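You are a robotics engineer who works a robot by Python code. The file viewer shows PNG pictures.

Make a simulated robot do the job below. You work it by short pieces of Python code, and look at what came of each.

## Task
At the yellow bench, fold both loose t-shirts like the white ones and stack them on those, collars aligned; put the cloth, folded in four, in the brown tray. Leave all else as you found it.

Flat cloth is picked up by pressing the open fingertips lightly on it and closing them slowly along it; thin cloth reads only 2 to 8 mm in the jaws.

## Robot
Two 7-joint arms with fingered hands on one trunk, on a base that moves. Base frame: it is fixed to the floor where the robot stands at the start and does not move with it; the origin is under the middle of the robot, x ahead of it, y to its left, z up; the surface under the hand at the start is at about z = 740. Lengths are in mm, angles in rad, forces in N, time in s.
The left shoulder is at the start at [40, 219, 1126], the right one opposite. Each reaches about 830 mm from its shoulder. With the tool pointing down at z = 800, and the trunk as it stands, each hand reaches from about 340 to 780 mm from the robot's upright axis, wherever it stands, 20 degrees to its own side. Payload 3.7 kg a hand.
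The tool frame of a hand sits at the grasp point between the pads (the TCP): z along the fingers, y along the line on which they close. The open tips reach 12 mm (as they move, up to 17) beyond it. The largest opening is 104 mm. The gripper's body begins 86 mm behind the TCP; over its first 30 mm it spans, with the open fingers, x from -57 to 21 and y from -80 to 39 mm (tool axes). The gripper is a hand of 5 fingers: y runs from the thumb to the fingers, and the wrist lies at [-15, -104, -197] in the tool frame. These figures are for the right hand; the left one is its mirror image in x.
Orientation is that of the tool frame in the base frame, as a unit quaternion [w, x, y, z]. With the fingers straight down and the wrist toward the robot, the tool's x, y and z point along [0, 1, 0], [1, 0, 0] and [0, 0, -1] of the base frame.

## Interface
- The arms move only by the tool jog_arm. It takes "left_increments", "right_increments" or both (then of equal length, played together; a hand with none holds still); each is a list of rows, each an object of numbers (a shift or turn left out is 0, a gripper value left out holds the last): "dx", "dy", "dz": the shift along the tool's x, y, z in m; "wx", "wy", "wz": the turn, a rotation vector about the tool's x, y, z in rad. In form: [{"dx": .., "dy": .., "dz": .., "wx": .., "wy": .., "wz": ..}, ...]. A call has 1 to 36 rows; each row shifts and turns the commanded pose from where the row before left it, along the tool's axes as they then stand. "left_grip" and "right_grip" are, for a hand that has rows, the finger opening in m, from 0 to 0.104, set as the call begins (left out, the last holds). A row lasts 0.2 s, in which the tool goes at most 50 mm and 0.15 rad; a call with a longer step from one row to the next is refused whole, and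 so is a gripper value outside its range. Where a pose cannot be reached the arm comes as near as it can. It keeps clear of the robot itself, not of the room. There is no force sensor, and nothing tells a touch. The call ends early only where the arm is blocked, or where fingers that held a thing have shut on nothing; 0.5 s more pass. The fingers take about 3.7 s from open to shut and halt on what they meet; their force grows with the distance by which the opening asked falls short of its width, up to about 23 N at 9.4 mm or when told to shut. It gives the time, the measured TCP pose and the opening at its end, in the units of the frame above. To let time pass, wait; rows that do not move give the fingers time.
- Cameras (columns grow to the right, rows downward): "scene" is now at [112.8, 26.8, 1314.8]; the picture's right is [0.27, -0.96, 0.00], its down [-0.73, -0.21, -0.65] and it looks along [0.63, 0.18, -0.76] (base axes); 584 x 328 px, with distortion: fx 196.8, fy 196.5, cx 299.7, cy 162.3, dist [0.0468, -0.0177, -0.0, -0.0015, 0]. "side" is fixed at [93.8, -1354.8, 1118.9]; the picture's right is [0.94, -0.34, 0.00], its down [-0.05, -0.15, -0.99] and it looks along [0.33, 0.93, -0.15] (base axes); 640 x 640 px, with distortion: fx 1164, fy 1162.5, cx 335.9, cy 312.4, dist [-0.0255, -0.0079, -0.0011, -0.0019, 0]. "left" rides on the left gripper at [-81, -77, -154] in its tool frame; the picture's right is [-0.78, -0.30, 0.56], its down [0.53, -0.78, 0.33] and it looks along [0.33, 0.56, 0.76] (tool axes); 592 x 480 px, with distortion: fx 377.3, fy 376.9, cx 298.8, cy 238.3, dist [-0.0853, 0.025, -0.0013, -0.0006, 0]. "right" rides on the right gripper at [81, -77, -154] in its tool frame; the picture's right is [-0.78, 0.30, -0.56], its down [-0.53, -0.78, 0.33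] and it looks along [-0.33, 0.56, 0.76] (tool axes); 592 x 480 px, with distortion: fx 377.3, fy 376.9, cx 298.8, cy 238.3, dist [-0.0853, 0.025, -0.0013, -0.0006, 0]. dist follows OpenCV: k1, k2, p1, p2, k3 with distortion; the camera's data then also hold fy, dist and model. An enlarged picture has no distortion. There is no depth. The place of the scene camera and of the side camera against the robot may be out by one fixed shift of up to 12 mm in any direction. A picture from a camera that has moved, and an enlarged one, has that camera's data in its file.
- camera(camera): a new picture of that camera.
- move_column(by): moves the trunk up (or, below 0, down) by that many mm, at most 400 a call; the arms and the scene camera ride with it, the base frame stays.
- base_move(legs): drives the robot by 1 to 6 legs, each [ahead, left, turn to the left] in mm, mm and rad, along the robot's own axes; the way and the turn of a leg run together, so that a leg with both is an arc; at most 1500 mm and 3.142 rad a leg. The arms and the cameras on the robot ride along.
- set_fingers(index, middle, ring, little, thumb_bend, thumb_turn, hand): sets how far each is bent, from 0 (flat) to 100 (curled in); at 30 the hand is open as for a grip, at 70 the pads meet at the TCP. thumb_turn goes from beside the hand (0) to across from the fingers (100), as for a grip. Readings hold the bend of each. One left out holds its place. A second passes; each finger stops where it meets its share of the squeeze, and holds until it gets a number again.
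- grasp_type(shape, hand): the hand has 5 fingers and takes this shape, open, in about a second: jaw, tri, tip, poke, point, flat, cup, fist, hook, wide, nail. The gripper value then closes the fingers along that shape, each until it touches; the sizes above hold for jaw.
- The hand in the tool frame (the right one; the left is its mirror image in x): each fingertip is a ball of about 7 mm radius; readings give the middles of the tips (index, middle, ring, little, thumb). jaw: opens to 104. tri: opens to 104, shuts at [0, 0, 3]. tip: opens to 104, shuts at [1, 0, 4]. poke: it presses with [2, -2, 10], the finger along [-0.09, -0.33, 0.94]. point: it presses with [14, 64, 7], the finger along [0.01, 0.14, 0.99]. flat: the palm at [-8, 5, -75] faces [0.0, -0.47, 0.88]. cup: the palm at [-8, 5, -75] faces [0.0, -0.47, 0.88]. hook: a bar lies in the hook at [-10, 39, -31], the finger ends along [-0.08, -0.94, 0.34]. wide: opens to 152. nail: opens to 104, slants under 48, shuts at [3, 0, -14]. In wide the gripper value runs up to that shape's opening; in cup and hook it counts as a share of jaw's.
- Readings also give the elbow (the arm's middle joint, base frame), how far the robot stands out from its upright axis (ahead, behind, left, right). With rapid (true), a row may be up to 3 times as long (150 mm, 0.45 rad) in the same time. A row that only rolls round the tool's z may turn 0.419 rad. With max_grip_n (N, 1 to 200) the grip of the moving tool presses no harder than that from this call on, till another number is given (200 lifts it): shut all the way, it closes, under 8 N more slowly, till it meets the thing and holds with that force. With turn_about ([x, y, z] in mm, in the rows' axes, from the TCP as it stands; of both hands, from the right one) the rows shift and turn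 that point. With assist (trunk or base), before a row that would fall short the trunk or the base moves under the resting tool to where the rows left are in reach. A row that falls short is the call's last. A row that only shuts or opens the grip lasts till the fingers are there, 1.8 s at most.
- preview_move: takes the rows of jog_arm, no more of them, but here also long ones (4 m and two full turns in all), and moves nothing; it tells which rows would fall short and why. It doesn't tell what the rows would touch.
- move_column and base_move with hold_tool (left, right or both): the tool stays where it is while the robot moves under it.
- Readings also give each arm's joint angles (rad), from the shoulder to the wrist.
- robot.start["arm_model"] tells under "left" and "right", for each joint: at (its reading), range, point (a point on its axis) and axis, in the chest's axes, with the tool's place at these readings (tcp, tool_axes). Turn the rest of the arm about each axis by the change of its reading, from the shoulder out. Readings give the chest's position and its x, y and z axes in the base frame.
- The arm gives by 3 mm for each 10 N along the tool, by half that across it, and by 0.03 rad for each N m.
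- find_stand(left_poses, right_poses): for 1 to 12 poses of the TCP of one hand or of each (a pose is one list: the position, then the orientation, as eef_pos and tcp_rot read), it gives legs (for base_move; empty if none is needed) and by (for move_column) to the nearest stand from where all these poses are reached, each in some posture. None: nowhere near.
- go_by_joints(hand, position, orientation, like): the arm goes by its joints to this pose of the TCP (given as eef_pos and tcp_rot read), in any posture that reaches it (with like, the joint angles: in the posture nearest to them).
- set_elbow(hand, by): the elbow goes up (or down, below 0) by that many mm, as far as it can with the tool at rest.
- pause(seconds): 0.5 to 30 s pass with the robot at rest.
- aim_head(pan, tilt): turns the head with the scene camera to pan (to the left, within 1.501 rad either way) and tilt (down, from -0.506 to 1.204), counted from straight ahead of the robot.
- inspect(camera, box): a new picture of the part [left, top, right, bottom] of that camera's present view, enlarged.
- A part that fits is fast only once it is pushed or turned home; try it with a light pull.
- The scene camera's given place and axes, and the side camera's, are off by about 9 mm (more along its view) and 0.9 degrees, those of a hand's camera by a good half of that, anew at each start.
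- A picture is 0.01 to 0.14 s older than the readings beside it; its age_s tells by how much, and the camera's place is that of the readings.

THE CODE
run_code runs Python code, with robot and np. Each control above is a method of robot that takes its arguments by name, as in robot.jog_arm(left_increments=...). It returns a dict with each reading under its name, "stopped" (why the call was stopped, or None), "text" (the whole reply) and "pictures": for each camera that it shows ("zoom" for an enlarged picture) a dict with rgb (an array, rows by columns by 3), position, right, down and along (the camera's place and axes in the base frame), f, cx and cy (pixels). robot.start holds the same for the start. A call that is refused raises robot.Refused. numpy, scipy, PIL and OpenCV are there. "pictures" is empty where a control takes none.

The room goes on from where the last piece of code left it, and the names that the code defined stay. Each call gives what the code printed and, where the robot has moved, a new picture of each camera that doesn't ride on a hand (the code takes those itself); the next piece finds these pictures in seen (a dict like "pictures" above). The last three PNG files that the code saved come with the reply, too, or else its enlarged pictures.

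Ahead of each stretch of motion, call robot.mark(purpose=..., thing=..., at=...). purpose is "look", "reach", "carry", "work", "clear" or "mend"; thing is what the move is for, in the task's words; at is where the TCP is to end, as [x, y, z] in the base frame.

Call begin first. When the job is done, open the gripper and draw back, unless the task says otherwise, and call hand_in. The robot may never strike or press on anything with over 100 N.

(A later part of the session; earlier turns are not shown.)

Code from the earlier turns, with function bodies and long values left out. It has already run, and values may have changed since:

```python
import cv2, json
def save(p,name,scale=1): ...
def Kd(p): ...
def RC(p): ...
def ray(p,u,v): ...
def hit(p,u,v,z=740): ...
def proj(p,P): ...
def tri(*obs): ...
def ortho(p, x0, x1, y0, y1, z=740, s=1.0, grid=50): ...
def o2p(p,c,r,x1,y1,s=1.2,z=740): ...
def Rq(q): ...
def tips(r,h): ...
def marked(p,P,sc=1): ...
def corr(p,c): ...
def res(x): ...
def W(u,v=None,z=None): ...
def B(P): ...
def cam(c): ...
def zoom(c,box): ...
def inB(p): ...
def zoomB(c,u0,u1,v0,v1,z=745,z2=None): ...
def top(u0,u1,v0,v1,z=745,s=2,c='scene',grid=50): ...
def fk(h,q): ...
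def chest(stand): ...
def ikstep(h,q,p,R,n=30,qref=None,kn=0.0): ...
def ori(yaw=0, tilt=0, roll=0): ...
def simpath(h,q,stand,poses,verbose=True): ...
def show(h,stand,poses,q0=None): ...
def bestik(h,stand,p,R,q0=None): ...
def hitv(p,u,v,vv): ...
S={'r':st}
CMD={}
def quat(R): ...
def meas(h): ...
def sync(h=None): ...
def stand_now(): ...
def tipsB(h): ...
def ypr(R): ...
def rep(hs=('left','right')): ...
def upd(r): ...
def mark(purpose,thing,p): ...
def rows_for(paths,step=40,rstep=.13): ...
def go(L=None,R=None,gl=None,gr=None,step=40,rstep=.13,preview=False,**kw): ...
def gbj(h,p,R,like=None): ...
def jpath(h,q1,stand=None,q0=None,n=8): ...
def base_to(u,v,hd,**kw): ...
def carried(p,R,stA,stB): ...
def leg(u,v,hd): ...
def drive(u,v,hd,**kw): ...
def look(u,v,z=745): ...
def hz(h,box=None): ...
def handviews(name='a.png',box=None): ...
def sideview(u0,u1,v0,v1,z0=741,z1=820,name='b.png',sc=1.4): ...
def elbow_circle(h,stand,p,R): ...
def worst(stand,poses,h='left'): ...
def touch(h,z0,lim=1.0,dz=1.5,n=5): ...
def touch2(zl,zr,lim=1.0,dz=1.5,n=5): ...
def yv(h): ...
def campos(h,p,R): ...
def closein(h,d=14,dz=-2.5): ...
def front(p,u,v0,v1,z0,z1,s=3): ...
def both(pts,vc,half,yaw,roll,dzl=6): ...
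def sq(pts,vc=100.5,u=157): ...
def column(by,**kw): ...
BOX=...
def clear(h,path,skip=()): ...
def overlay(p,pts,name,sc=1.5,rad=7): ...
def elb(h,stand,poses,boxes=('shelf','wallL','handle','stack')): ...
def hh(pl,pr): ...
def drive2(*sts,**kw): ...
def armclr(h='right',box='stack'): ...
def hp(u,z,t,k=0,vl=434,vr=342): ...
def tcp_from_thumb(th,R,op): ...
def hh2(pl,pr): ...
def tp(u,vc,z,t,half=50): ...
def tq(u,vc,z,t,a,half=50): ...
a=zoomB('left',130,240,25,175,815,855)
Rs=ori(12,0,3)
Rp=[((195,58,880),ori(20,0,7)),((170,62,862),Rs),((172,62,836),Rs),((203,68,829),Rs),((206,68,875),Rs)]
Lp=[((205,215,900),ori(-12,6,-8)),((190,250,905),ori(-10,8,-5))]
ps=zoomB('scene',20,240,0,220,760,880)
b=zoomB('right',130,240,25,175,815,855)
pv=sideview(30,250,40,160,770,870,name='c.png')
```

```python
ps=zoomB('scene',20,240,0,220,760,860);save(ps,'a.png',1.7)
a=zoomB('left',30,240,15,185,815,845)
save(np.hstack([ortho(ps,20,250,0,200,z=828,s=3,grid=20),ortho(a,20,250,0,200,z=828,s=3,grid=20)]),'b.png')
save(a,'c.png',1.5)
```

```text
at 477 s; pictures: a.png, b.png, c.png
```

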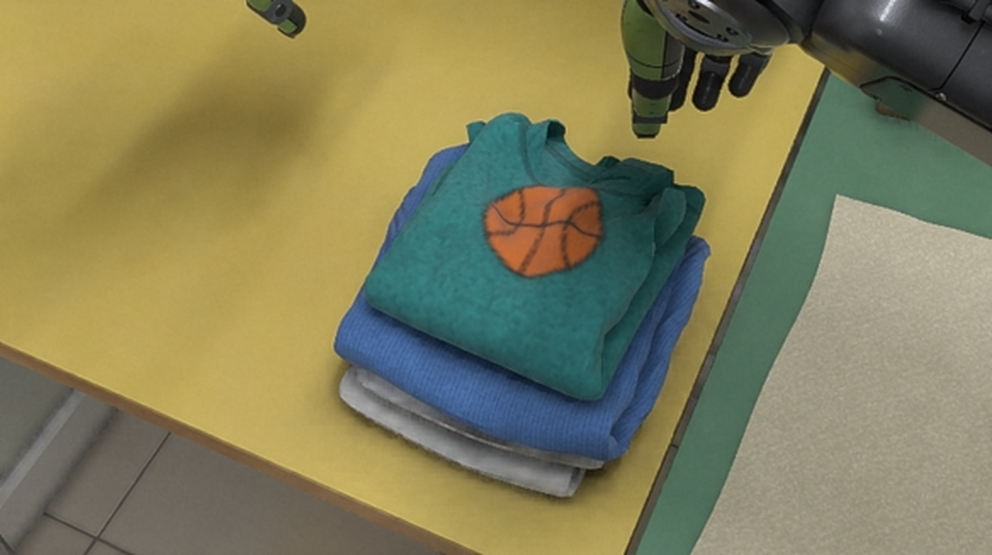

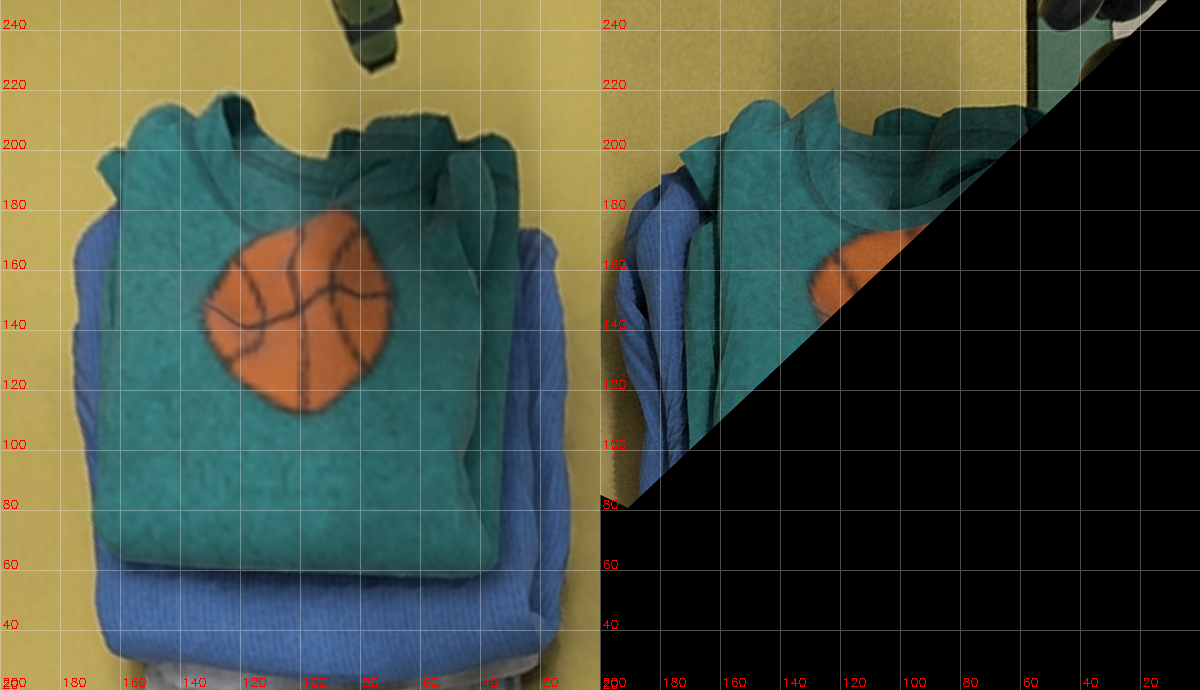

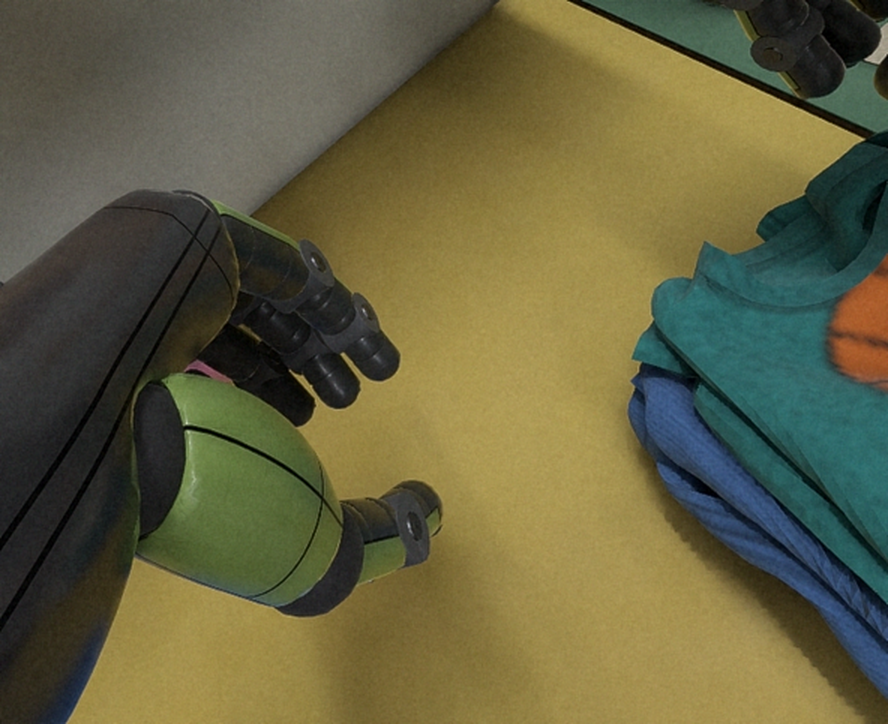

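```python
BOX['stack']=([35,12,741],[232,192,846])
pv=sideview(380,600,360,560,741,800,name='a.png')
b=zoomB('right',390,590,350,580,741,790);save(b,'b.png',1.6)
ps=zoomB('scene',390,590,350,580,741,790);save(ps,'c.png',1.7)
p=inB(cam('scene'))
print([hit(p,x,y,z=742).round() for x,y in [(358,151),(443,178),(436,259),(333,214)]])
```

```text
[array([299., -30., 742.]), array([ 303., -316.,  742.]), array([  28., -311.,  742.]), array([ 28., -27., 742.])]
at 477 s; pictures: a.png, b.png, c.png
```

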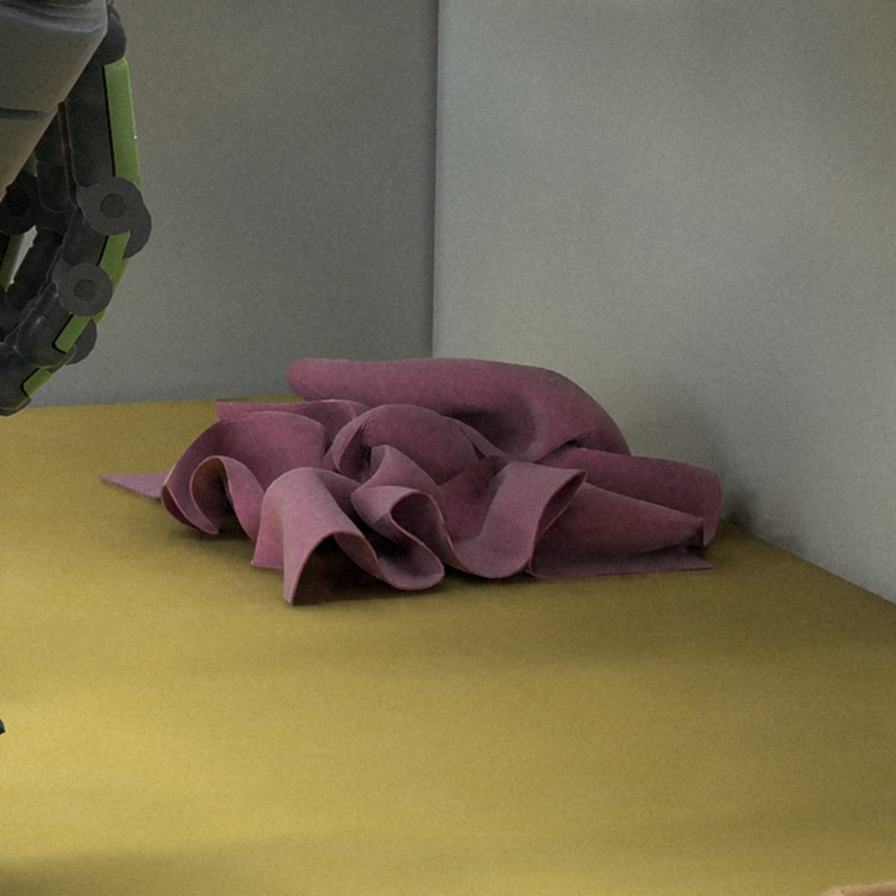

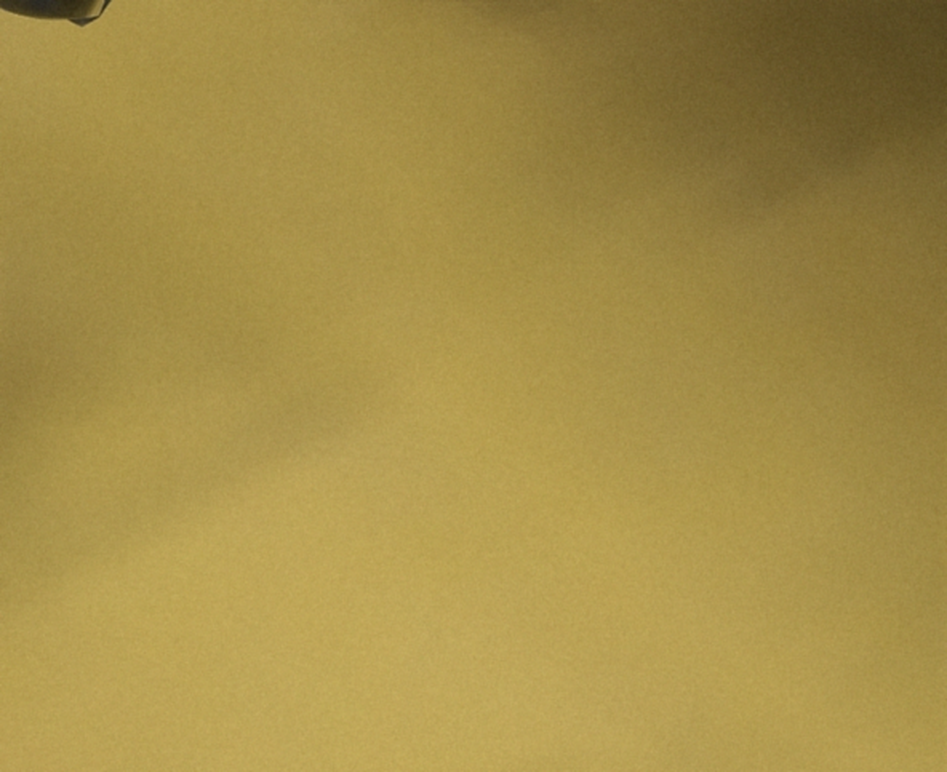

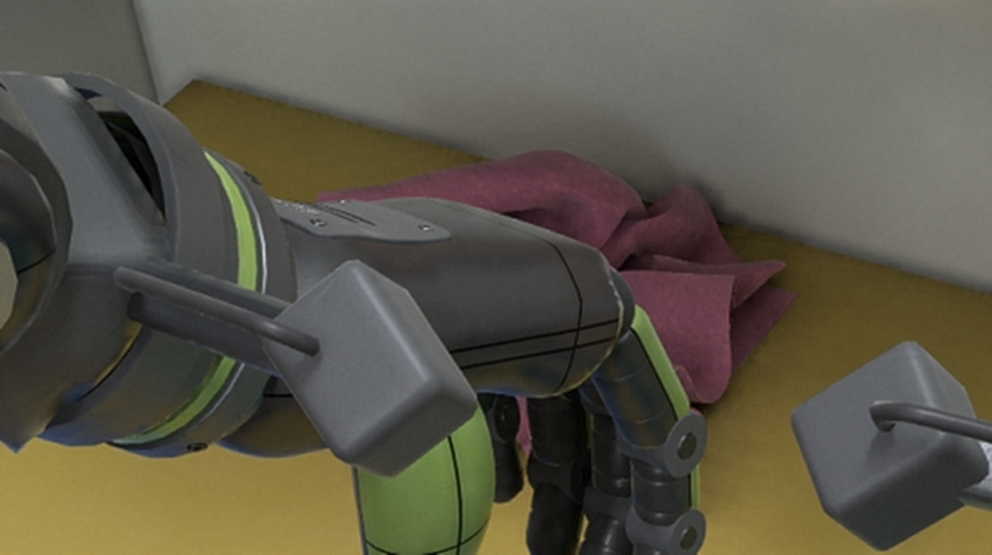

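```python
print(hitv(pv,290/1.4,603/1.4,365),hitv(pv,100/1.4,478/1.4,557))
LP_=[((430,540,757),ori(0,6,0)),((430,540,757),ori(-10,12,6))];RP_=[((425,385,755),ori(20,10,0)),((425,385,755),ori(45,15,-10))]
for st_ in [(-180,105,22,1141),(-165,130,20,1141),(-160,150,18,1141),(-160,150,18,1110),(-150,140,18,1141),(-170,170,18,1120)]:
    print(st_,worst(st_,LP_),elb('right',st_,RP_))
s0=stand_now()
for h in CMD:
    p_,R_=carried(*CMD[h],s0,(-165,130,20,1141));print(h,p_.round())
print(S['r']['stands out'])
save(inB(cam('side')),'a.png',1.3)
```

```text
[409.5 365.  743.7] [412.9 557.  743.3]
(-180, 105, 22, 1141) [(443, 615), (478, 607)] [('stack', 106, 587), ('stack', 78, 571)]
(-165, 130, 20, 1141) [(538, 585), (552, 578)] [('stack', 79, 567), ('stack', 58, 552)]
(-160, 150, 18, 1141) [(574, 567), (585, 560)] [('stack', 69, 557), ('stack', 50, 543)]
(-160, 150, 18, 1110) [(585, 557), (596, 549)] [('stack', 41, 546), ('stack', 22, 531)]
(-150, 140, 18, 1141) [(574, 562), (585, 555)] [('stack', 69, 558), ('stack', 50, 542)]
(-170, 170, 18, 1120) [(590, 563), (602, 554)] [('stack', 44, 543), ('stack', 27, 529)]
left [326. 456. 905.]
right [344. 275. 875.]
[640.0, 360.0, 510.0, 380.0]
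at 477 s; pictures: a.png
```

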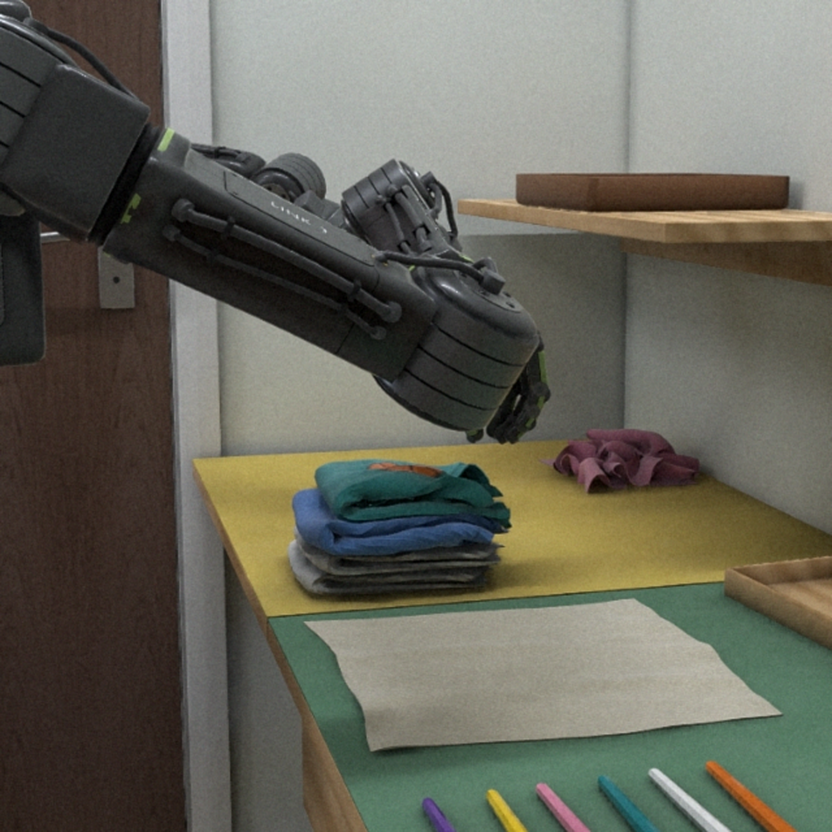

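```python
ST=(-165,130,20,1141)
HL=((405,535,815),ori(-3,10,0));HR=((392,345,868),ori(25,24,-3))
lp=carried(*HL,ST,s0);rp=carried(*HR,ST,s0)
print(lp[0].round(),rp[0].round(),worst(ST,[HL]),elb('right',ST,[HR]))
assert clear('left',[lp])>10;clear('right',[rp])
keep=dict(CMD);CMD.update(left=lp,right=rp);c1_=clear('left',[HL]);c2_=clear('right',[HR]);CMD.update(keep)
assert c1_>10 and c2_>5
mark('reach','cloth corners',(405,535,815))
go(L=[lp],R=[rp],gl=30,gr=32,step=25)
rep()
drive(*ST[:3])
look(430,450)
rep()
ps=zoomB('scene',390,590,350,580,741,790);save(ps,'c.png',1.7)
a=zoomB('left',395,500,400,570,741,780);save(a,'a.png',1.5)
b=zoomB('right',395,500,350,500,741,780);save(b,'b.png',1.5)
```

```text
[269. 328. 815.] [255. 138. 868.] [(591, 539)] [('stack', 30, 458)]
left clearance (92, 'stack', 0)
right clearance (47, 'stack', 0)
left clearance (30, 'shelf', 0)
right clearance (42, 'shelf', 0)
l [271.  328.2 816.1] ypr [-4. 10. -0.] d [1.6 0.3 1.1] open 29.9 elb [-144.  388. 1085.] q [1.38, 0.59, -1.73, 1.12, 1.3, -0.45, 0.32]
r [254.9 138.4 866.9] ypr [24. 24. -3.] d [ 0.1  0.3 -1.1] open 32.2 elb [  81. -235.  987.] q [1.04, 0.26, -1.31, 1.59, 0.06, -1.29, 1.22]
stand [-165.2  133.9   20.3 1140. ] None [740.0, 360.0, 450.0, 350.0]
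l [405.7 539.4 816.1] ypr [-3. 10. -0.] d [0. 0. 0.] open 29.9 elb [ -11.  595. 1085.] q [1.38, 0.59, -1.73, 1.12, 1.3, -0.45, 0.32]
r [392.1 349.2 867.2] ypr [25. 24. -3.] d [ 0.1 -0.2 -0.2] open 32.2 elb [222. -26. 987.] q [1.04, 0.26, -1.31, 1.59, 0.05, -1.29, 1.23]
at 483 s; pictures: scene, side, c.png, a.png, b.png
```

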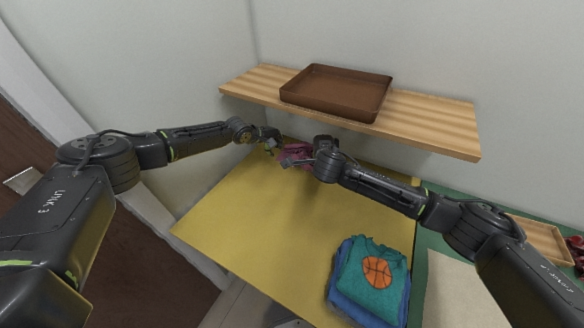

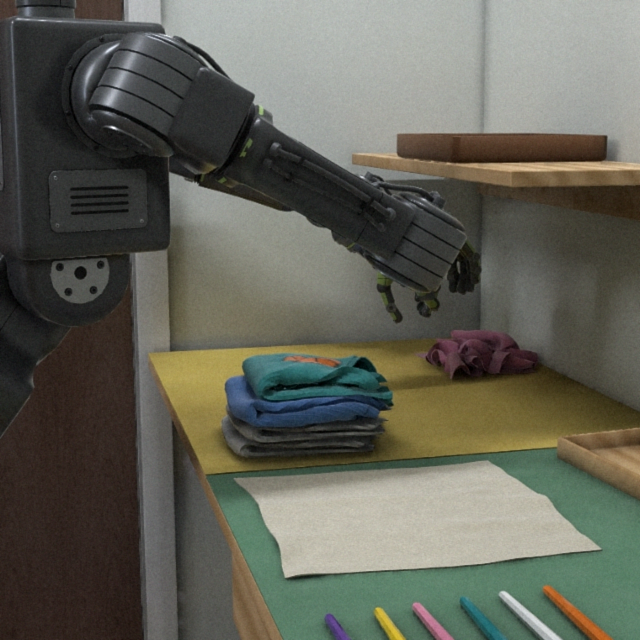

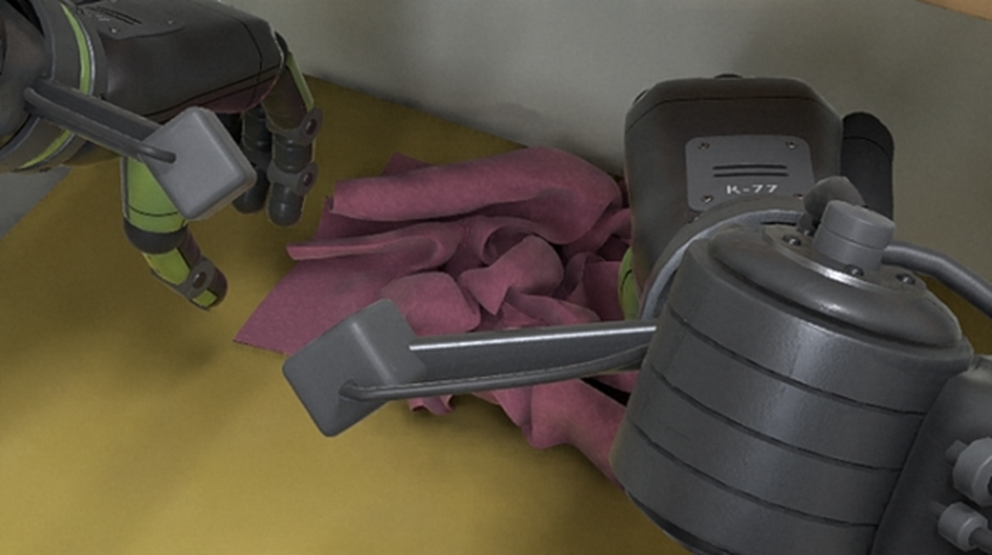

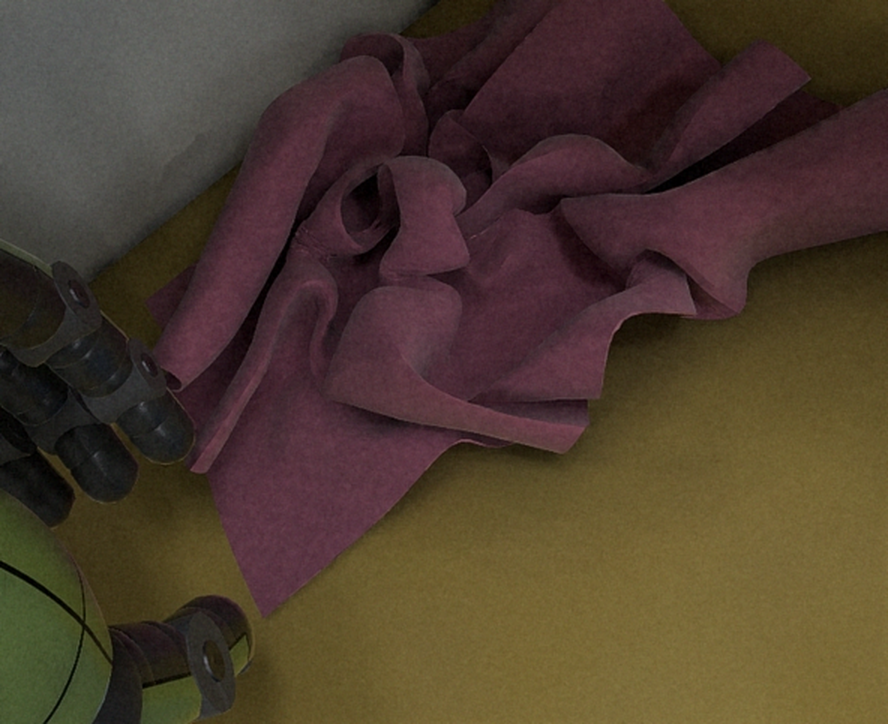

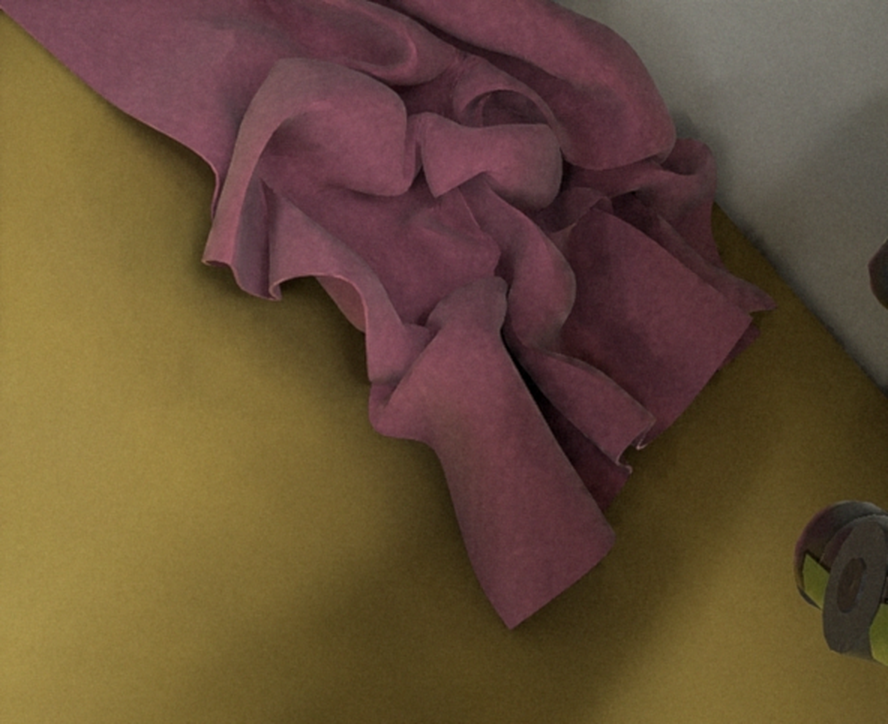

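```python
save(np.hstack([ortho(a,390,500,480,580,z=742.5,s=5,grid=10),ortho(b,390,500,340,440,z=745,s=5,grid=10),ortho(b,390,500,340,440,z=765,s=5,grid=10)]),'a.png')
print('C2',tri((b,511/1.5,629/1.5),(pv,290/1.4,603/1.4)),'roof',tri((b,612/1.5,535/1.5),(pv,335/1.4,533/1.4)))
print('C1',tri((a,264/1.5,617/1.5),(ps,234/1.7,341/1.7)))
```

```text
C2 (array([407.4, 363.5, 743. ]), [np.float64(1.8692940629620456), np.float64(1.869294062962013)]) roof (array([423.5, 364.8, 764.4]), [np.float64(0.5685084214104866), np.float64(0.5685084214103431)])
C1 (array([415.9, 557.8, 738.5]), [np.float64(0.5565008054787433), np.float64(0.556500805478639)])
at 483 s; pictures: a.png
```

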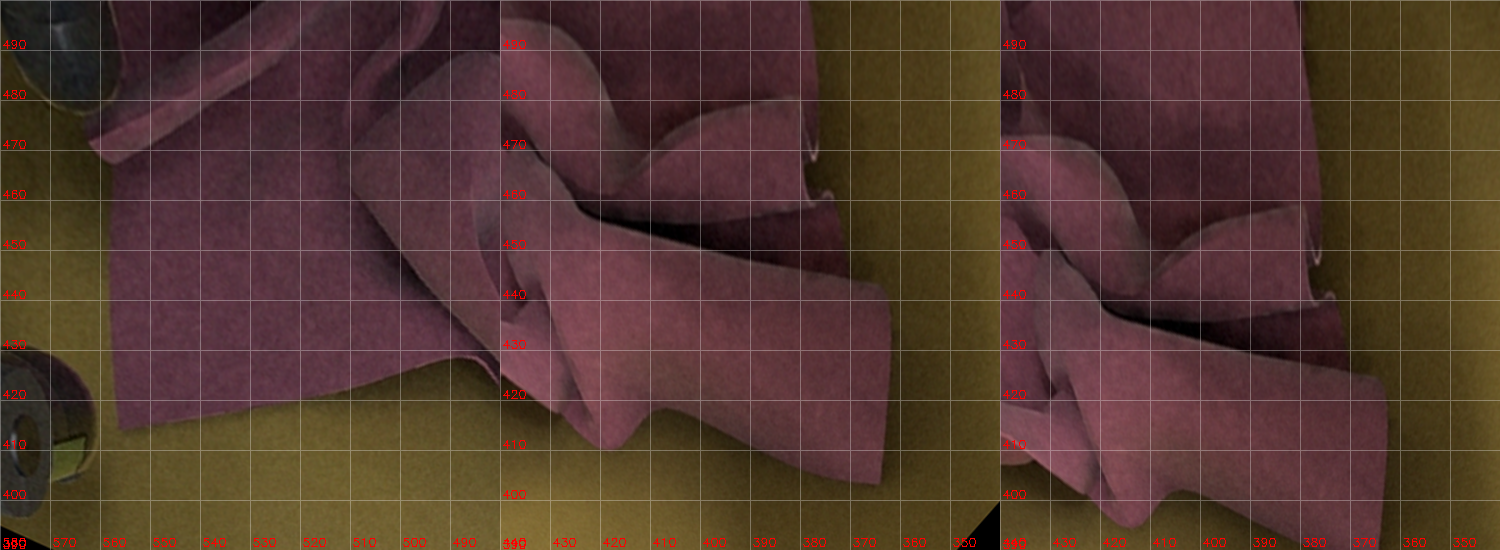

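```python
column(-30)
RL=ori(4,1.5,1);RR_=ori(10,4,0)
Lp=[((436,540,775),RL),((438,540,762),RL)];Rp=[((412,378,790),ori(12,8,0)),((416,381,757),RR_)]
print(worst(stand_now(),Lp),elb('right',stand_now(),Rp));assert clear('left',Lp)>5 and clear('right',Rp)>5
go(L=Lp,R=Rp,preview=True)
go(L=Lp,R=Rp,gl=27,gr=27,step=[18,12])
touch('left',758.5,n=5)
rep();print(tipsB('left').round(1));print(tipsB('right').round(1),armclr())
a,b=handviews('a.png')
pv=sideview(380,480,360,400,741,790,name='b.png')
```

```text
stand [-165.7  133.5   20.3 1109.4] None
[(538, 583), (530, 588)] [('stack', 53, 541), ('stack', 66, 564)]
left clearance (15, 'shelf', 0)
right clearance (31, 'shelf', 0)
4 rows: every row is in reach
left 758.5 757.9 -0.2
left 757.0 757.8 1.2
l [438.7 539.7 757.8] ypr [4. 1. 1.] d [ 0.7 -0.3  0.8] open 26.9 elb [  45.  531. 1039.] q [1.34, 0.32, -1.69, 0.7, 1.45, -0.61, 0.17]
r [416.  380.7 755.9] ypr [10.  4. -0.] d [-0.  -0.3 -1.1] open 26.9 elb [201.  69. 971.] q [1.1, -0.04, -1.28, 0.95, 0.34, -1.24, 1.24]
[[459.1 534.8 753.8]
 [457.9 552.5 754.1]
 [458.  568.3 758.7]
 [458.  583.8 771.4]
 [418.  538.1 753.7]]
[[436.2 390.  753.5]
 [439.  373.3 753.5]
 [441.  357.8 756.5]
 [447.2 342.6 769.5]
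 [395.4 377.4 751.6]] 114
at 486 s; pictures: scene, side, a.png, b.png
```

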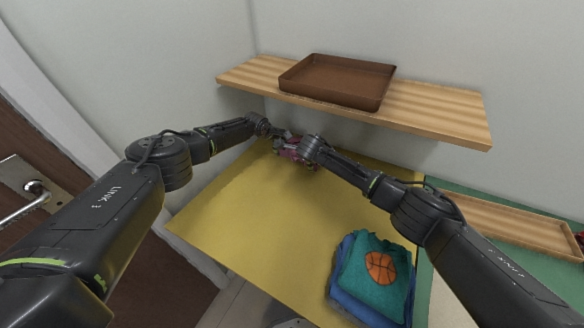

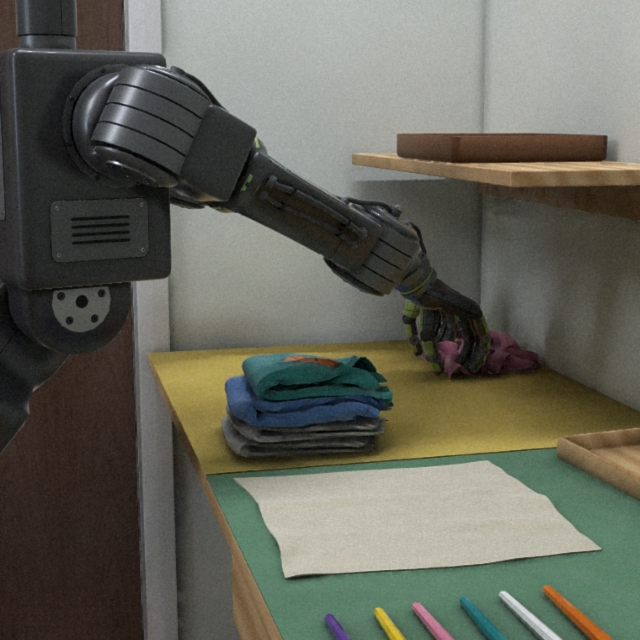

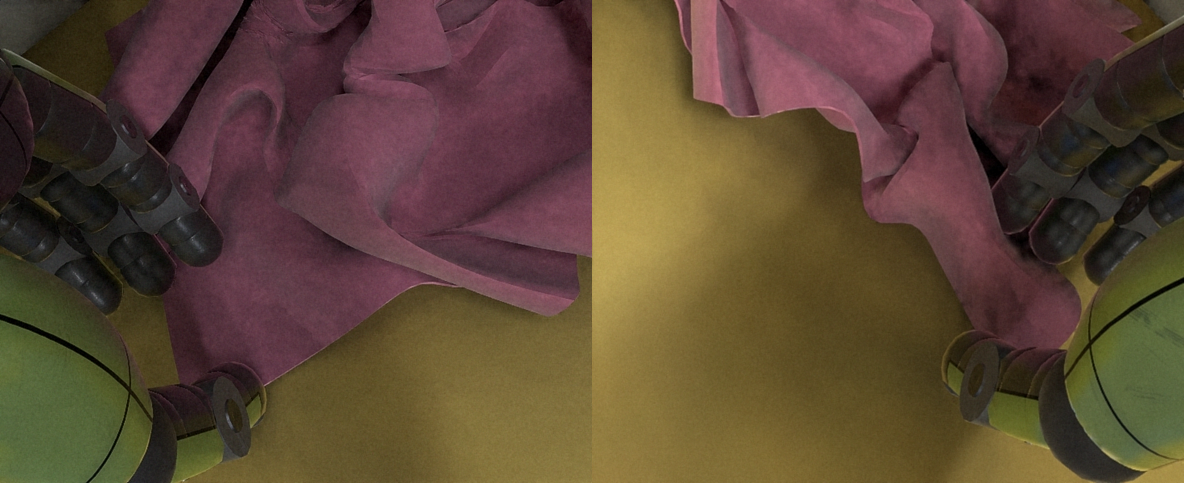

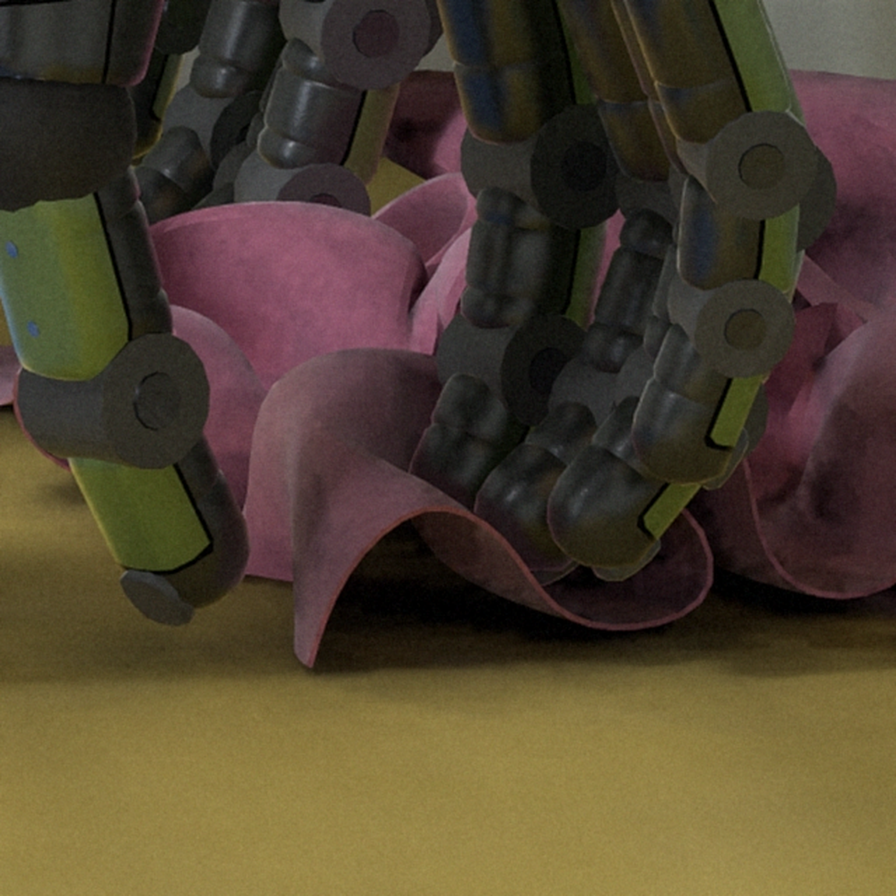

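```python
pL=closein('left',3,-2.2);pR=np.array([416,381,754.])
go(L=[(CMD['left'][0]*[1,1,0]+[0,0,pL[2]],)],R=[(pR,)],step=3)
go(L=[(pL,)],R=[(pR,)],gl=0,gr=0,step=.6,max_grip_n=10)
go(L=[(pL,)],R=[(pR,)],gl=0,gr=0)
rep();print(S['r']['left_fingertips'],S['r']['right_fingertips'])
a,b=handviews('a.png')
pv=sideview(380,480,360,400,741,790,name='b.png')
```

```text
l [441.6 539.4 757.9] ypr [4. 2. 1.] d [ 0.6 -0.9  2.3] open 0.0 elb [  49.  525. 1037.] q [1.34, 0.3, -1.68, 0.65, 1.47, -0.62, 0.13]
r [415.6 380.8 754.1] ypr [10.  4. -0.] d [-0.4 -0.2  0.1] open 0.0 elb [201.  69. 974.] q [1.11, -0.04, -1.31, 0.94, 0.36, -1.22, 1.25]
[[-6.7, 3.0, 4.2], [11.6, -0.3, 4.1], [26.9, 0.1, 0.4], [42.3, 2.1, -12.0], [0.2, -4.1, 3.9]] [[7.4, 3.9, 4.1], [-10.7, 4.0, 5.9], [-27.5, -0.2, 0.3], [-43.4, 1.0, -12.7], [-0.4, -9.7, 5.1]]
at 490 s; pictures: scene, side, a.png, b.png
```

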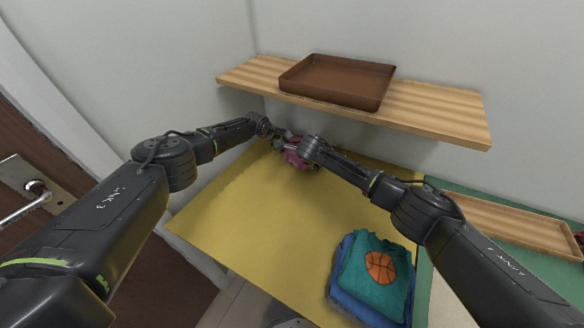

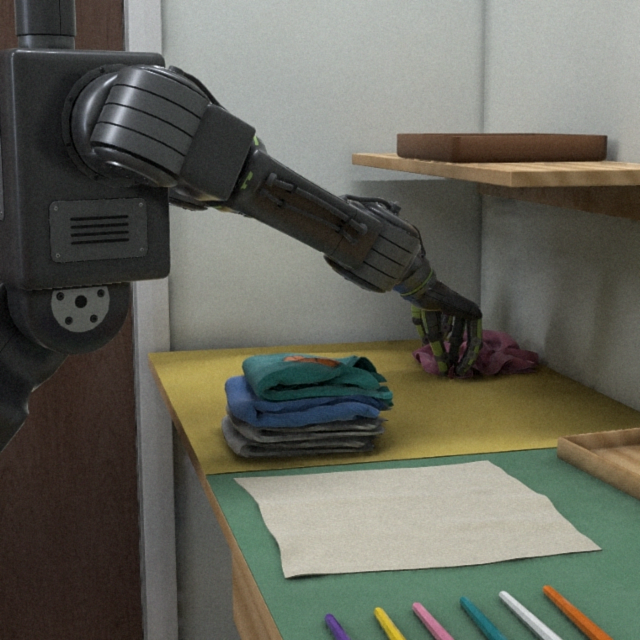

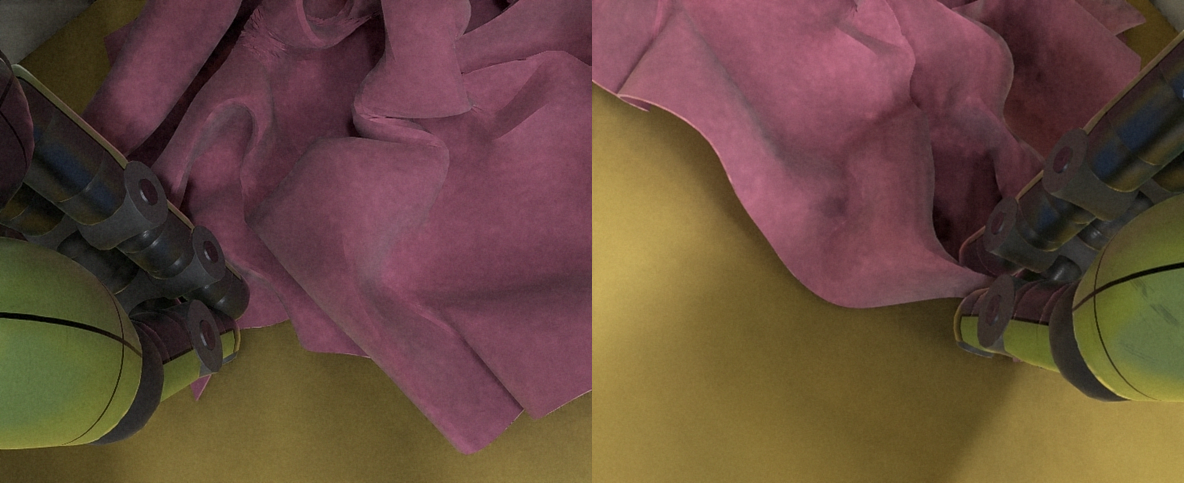

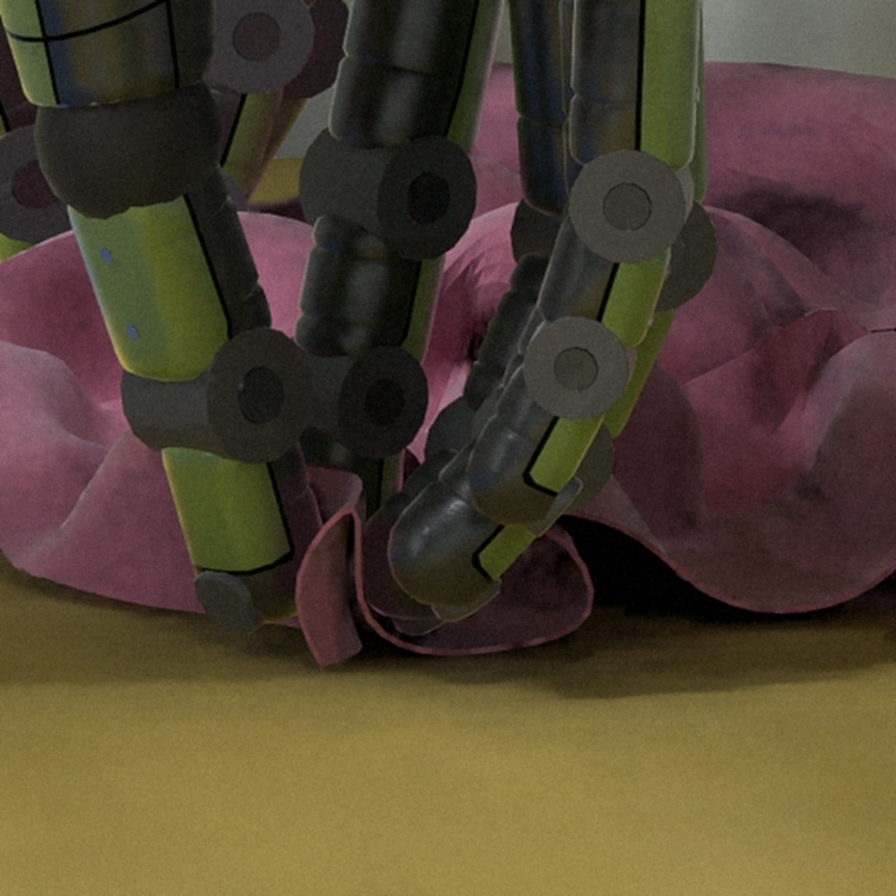

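```python
mark('work','cloth: spread it',(380,430,790))
go(L=[((432,541,775),ori(4,4,1))],R=[((410,368,772),ori(10,6,0))],step=9)
rep();print(S['r']['left_fingertips'])
a,b=handviews('a.png')
```

```text
l [432.9 541.3 774.6] ypr [4. 4. 1.] d [ 0.9  0.3 -0.4] open 0.0 elb [  31.  554. 1050.] q [1.38, 0.41, -1.72, 0.86, 1.34, -0.59, 0.32]
r [410.  368.  770.7] ypr [10.  6.  0.] d [-0.   0.  -1.3] open 0.0 elb [211.  47. 971.] q [1.1, 0.03, -1.31, 1.1, 0.33, -1.3, 1.29]
[[-6.7, 3.0, 4.2], [11.6, -0.3, 4.1], [26.9, 0.1, 0.4], [42.3, 2.1, -12.0], [0.2, -4.1, 3.9]]
at 491 s; pictures: scene, side, a.png
```

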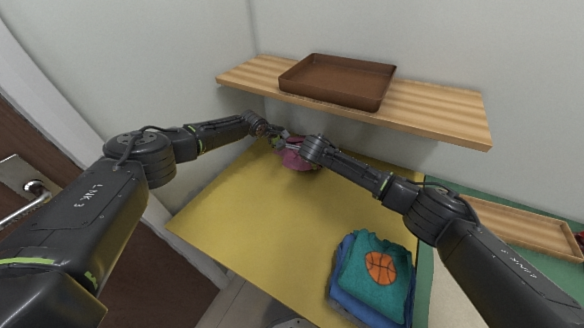

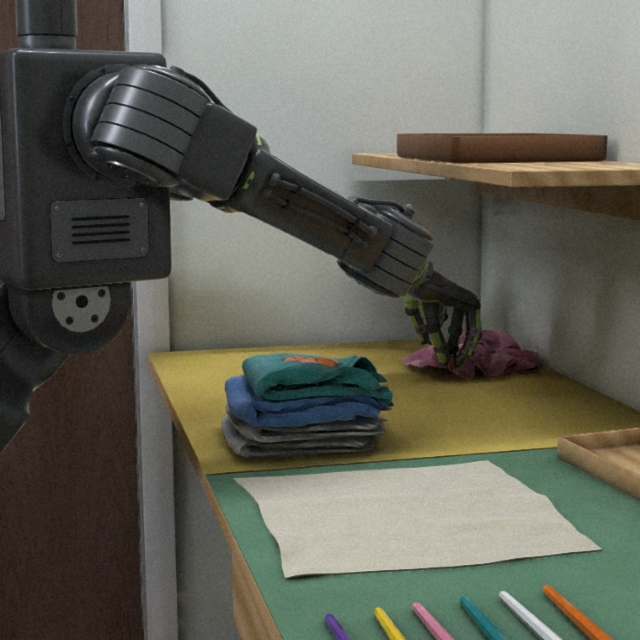

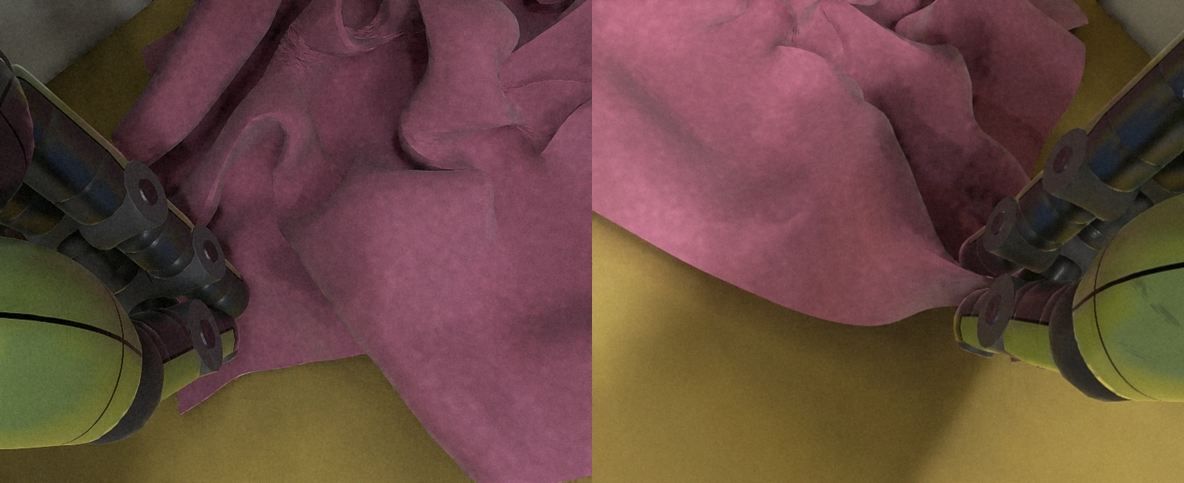

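```python
print(hit(a,181,413,z=742),hit(a,181,413,z=755))
ps=zoomB('scene',390,470,500,570,741,785);save(ps,'a.png',1.6)
pr=zoomB('right',390,470,500,570,741,785);save(pr,'b.png',1.4)
pl=zoomB('left',390,480,490,575,741,760);save(pl,'c.png',1.4)
```

```text
[422.1 572.7 742. ] [417.3 564.  755. ]
at 493 s; pictures: a.png, b.png, c.png
```

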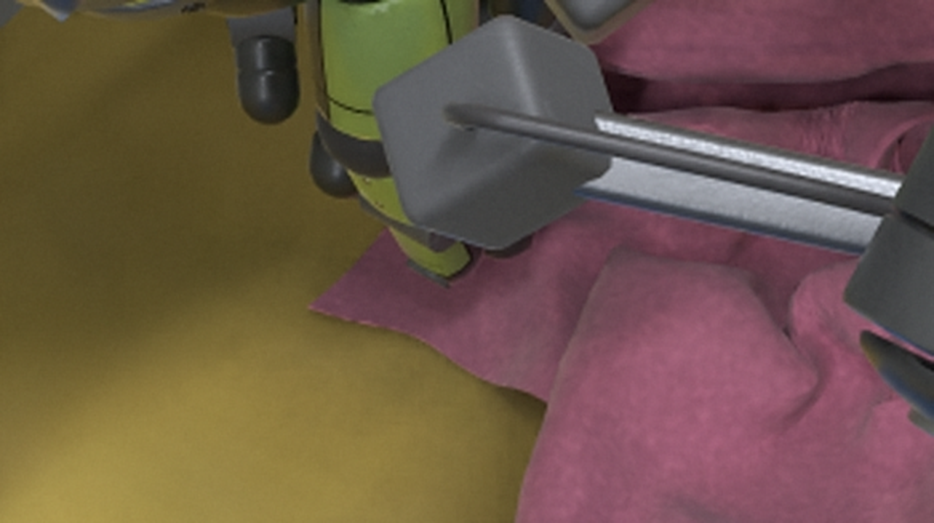

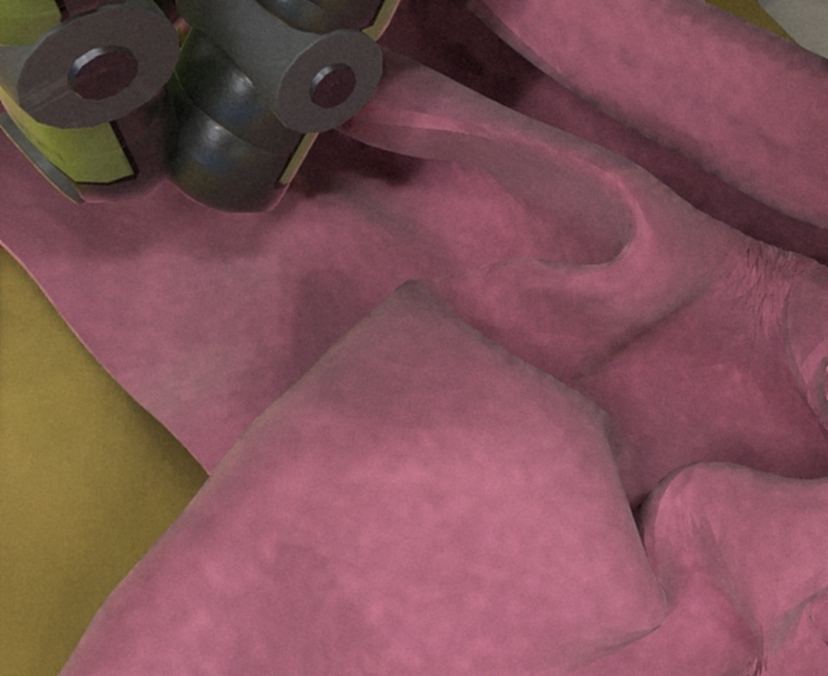

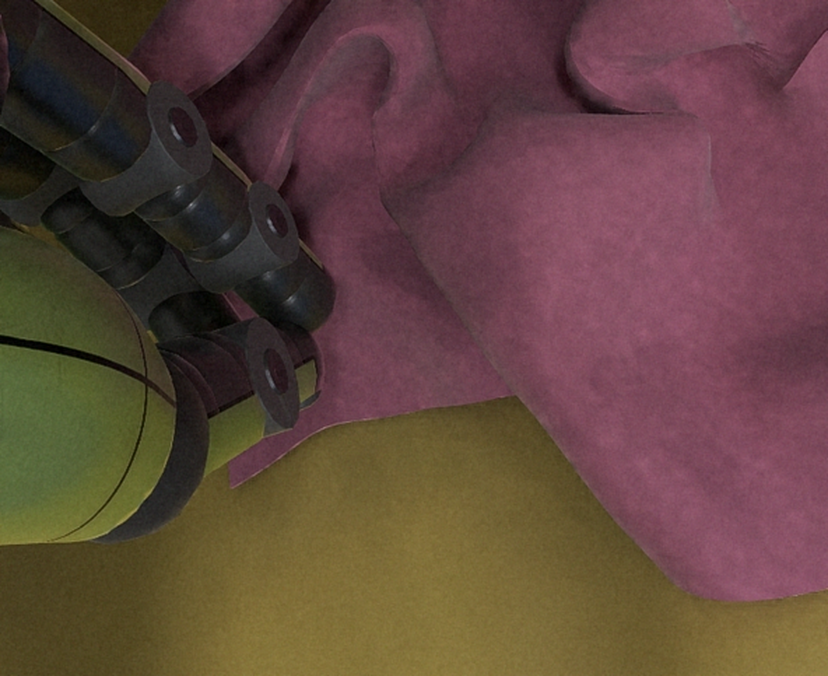

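```python
pl=zoomB('left',400,510,480,585,741,760)
save(np.hstack([ortho(pl,400,520,480,590,z=742.5,s=5,grid=10),ortho(ps,400,520,480,590,z=742.5,s=5,grid=10),ortho(pr,400,520,480,590,z=742.5,s=5,grid=10)]),'a.png')
print(tri((ps,310/1.6,307/1.6),(a,181,413)))
```

```text
(array([423.2, 574.7, 739. ]), [np.float64(0.013219842227660091), np.float64(0.013219842227681959)])
at 493 s; pictures: a.png
```

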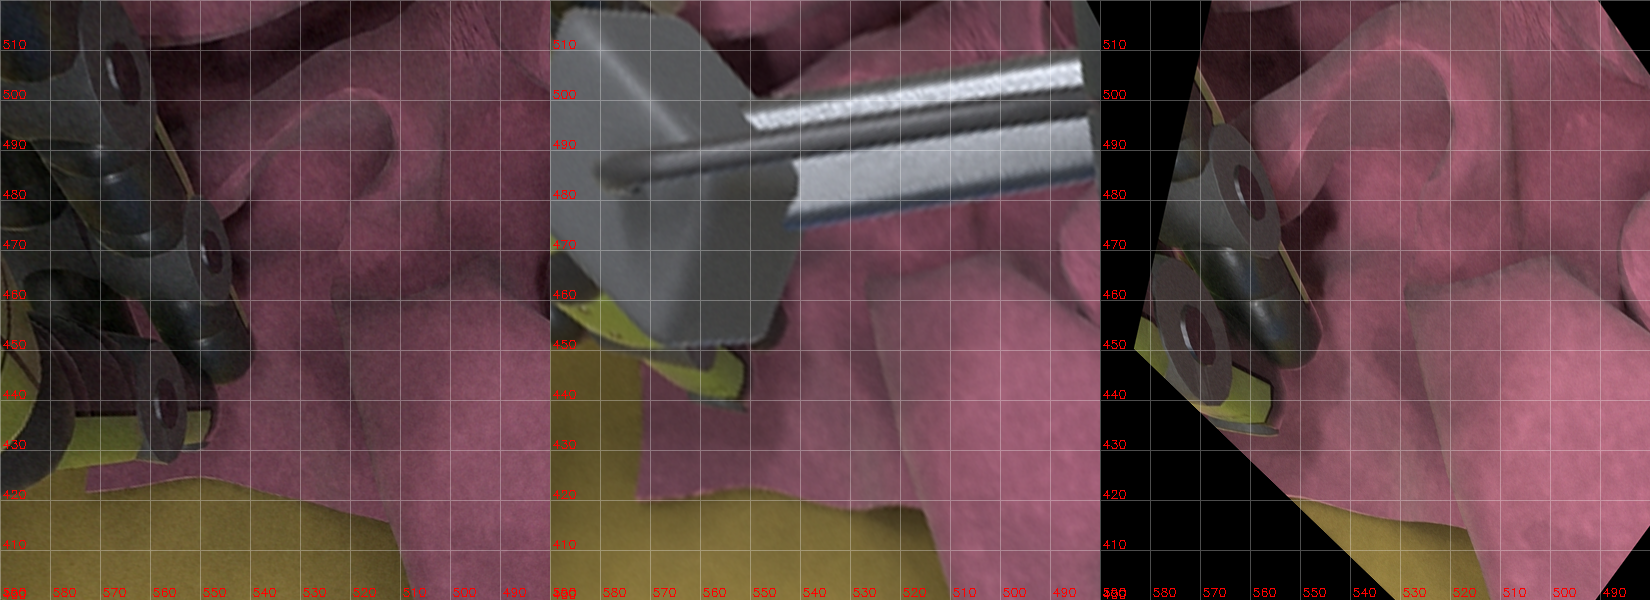

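```python
mark('mend','cloth left corner',(452,552,757))
drive(-148,150,20.3,hold_tool='right')
RL=ori(3,1,1)
Lp=[((451,552,772),RL),((452,552,761),RL)]
print(worst(stand_now(),Lp));assert clear('left',Lp)>5
go(L=Lp,gl=35,step=[1.5,6])
touch('left',757.5,n=4)
go(L=[(meas('left')[0]*[0,0,1]+[452,552,-3],)],step=3)
rep();print(tipsB('left').round(1))
a=hz('left');save(a,'a.png',1.3)
pr=zoomB('right',410,490,520,580,741,770);save(pr,'b.png',1.3)
```

```text
stand [-144.9  151.7   20.4 1109.9] None [750.0, 370.0, 400.0, 300.0]
[(561, 579), (555, 583)]
left clearance (15, 'shelf', 0)
left 757.5 758.5 0.7
left 756.0 757.4 1.1
l [451.7 552.1 757.3] ypr [3. 1. 1.] d [-0.3  0.1  2.9] open 36.6 elb [  60.  556. 1040.] q [1.35, 0.35, -1.7, 0.77, 1.4, -0.63, 0.22]
r [410.1 366.8 771.1] ypr [10.  6.  0.] d [-0.1 -0.1  0.5] open 0.0 elb [233.  41. 961.] q [1.06, 0.11, -1.31, 1.27, 0.31, -1.38, 1.32]
[[476.6 548.6 753.9]
 [475.3 564.6 753.9]
 [474.8 580.4 758.5]
 [475.5 597.  770.3]
 [427.4 550.8 754.7]]
at 499 s; pictures: scene, side, a.png, b.png
```

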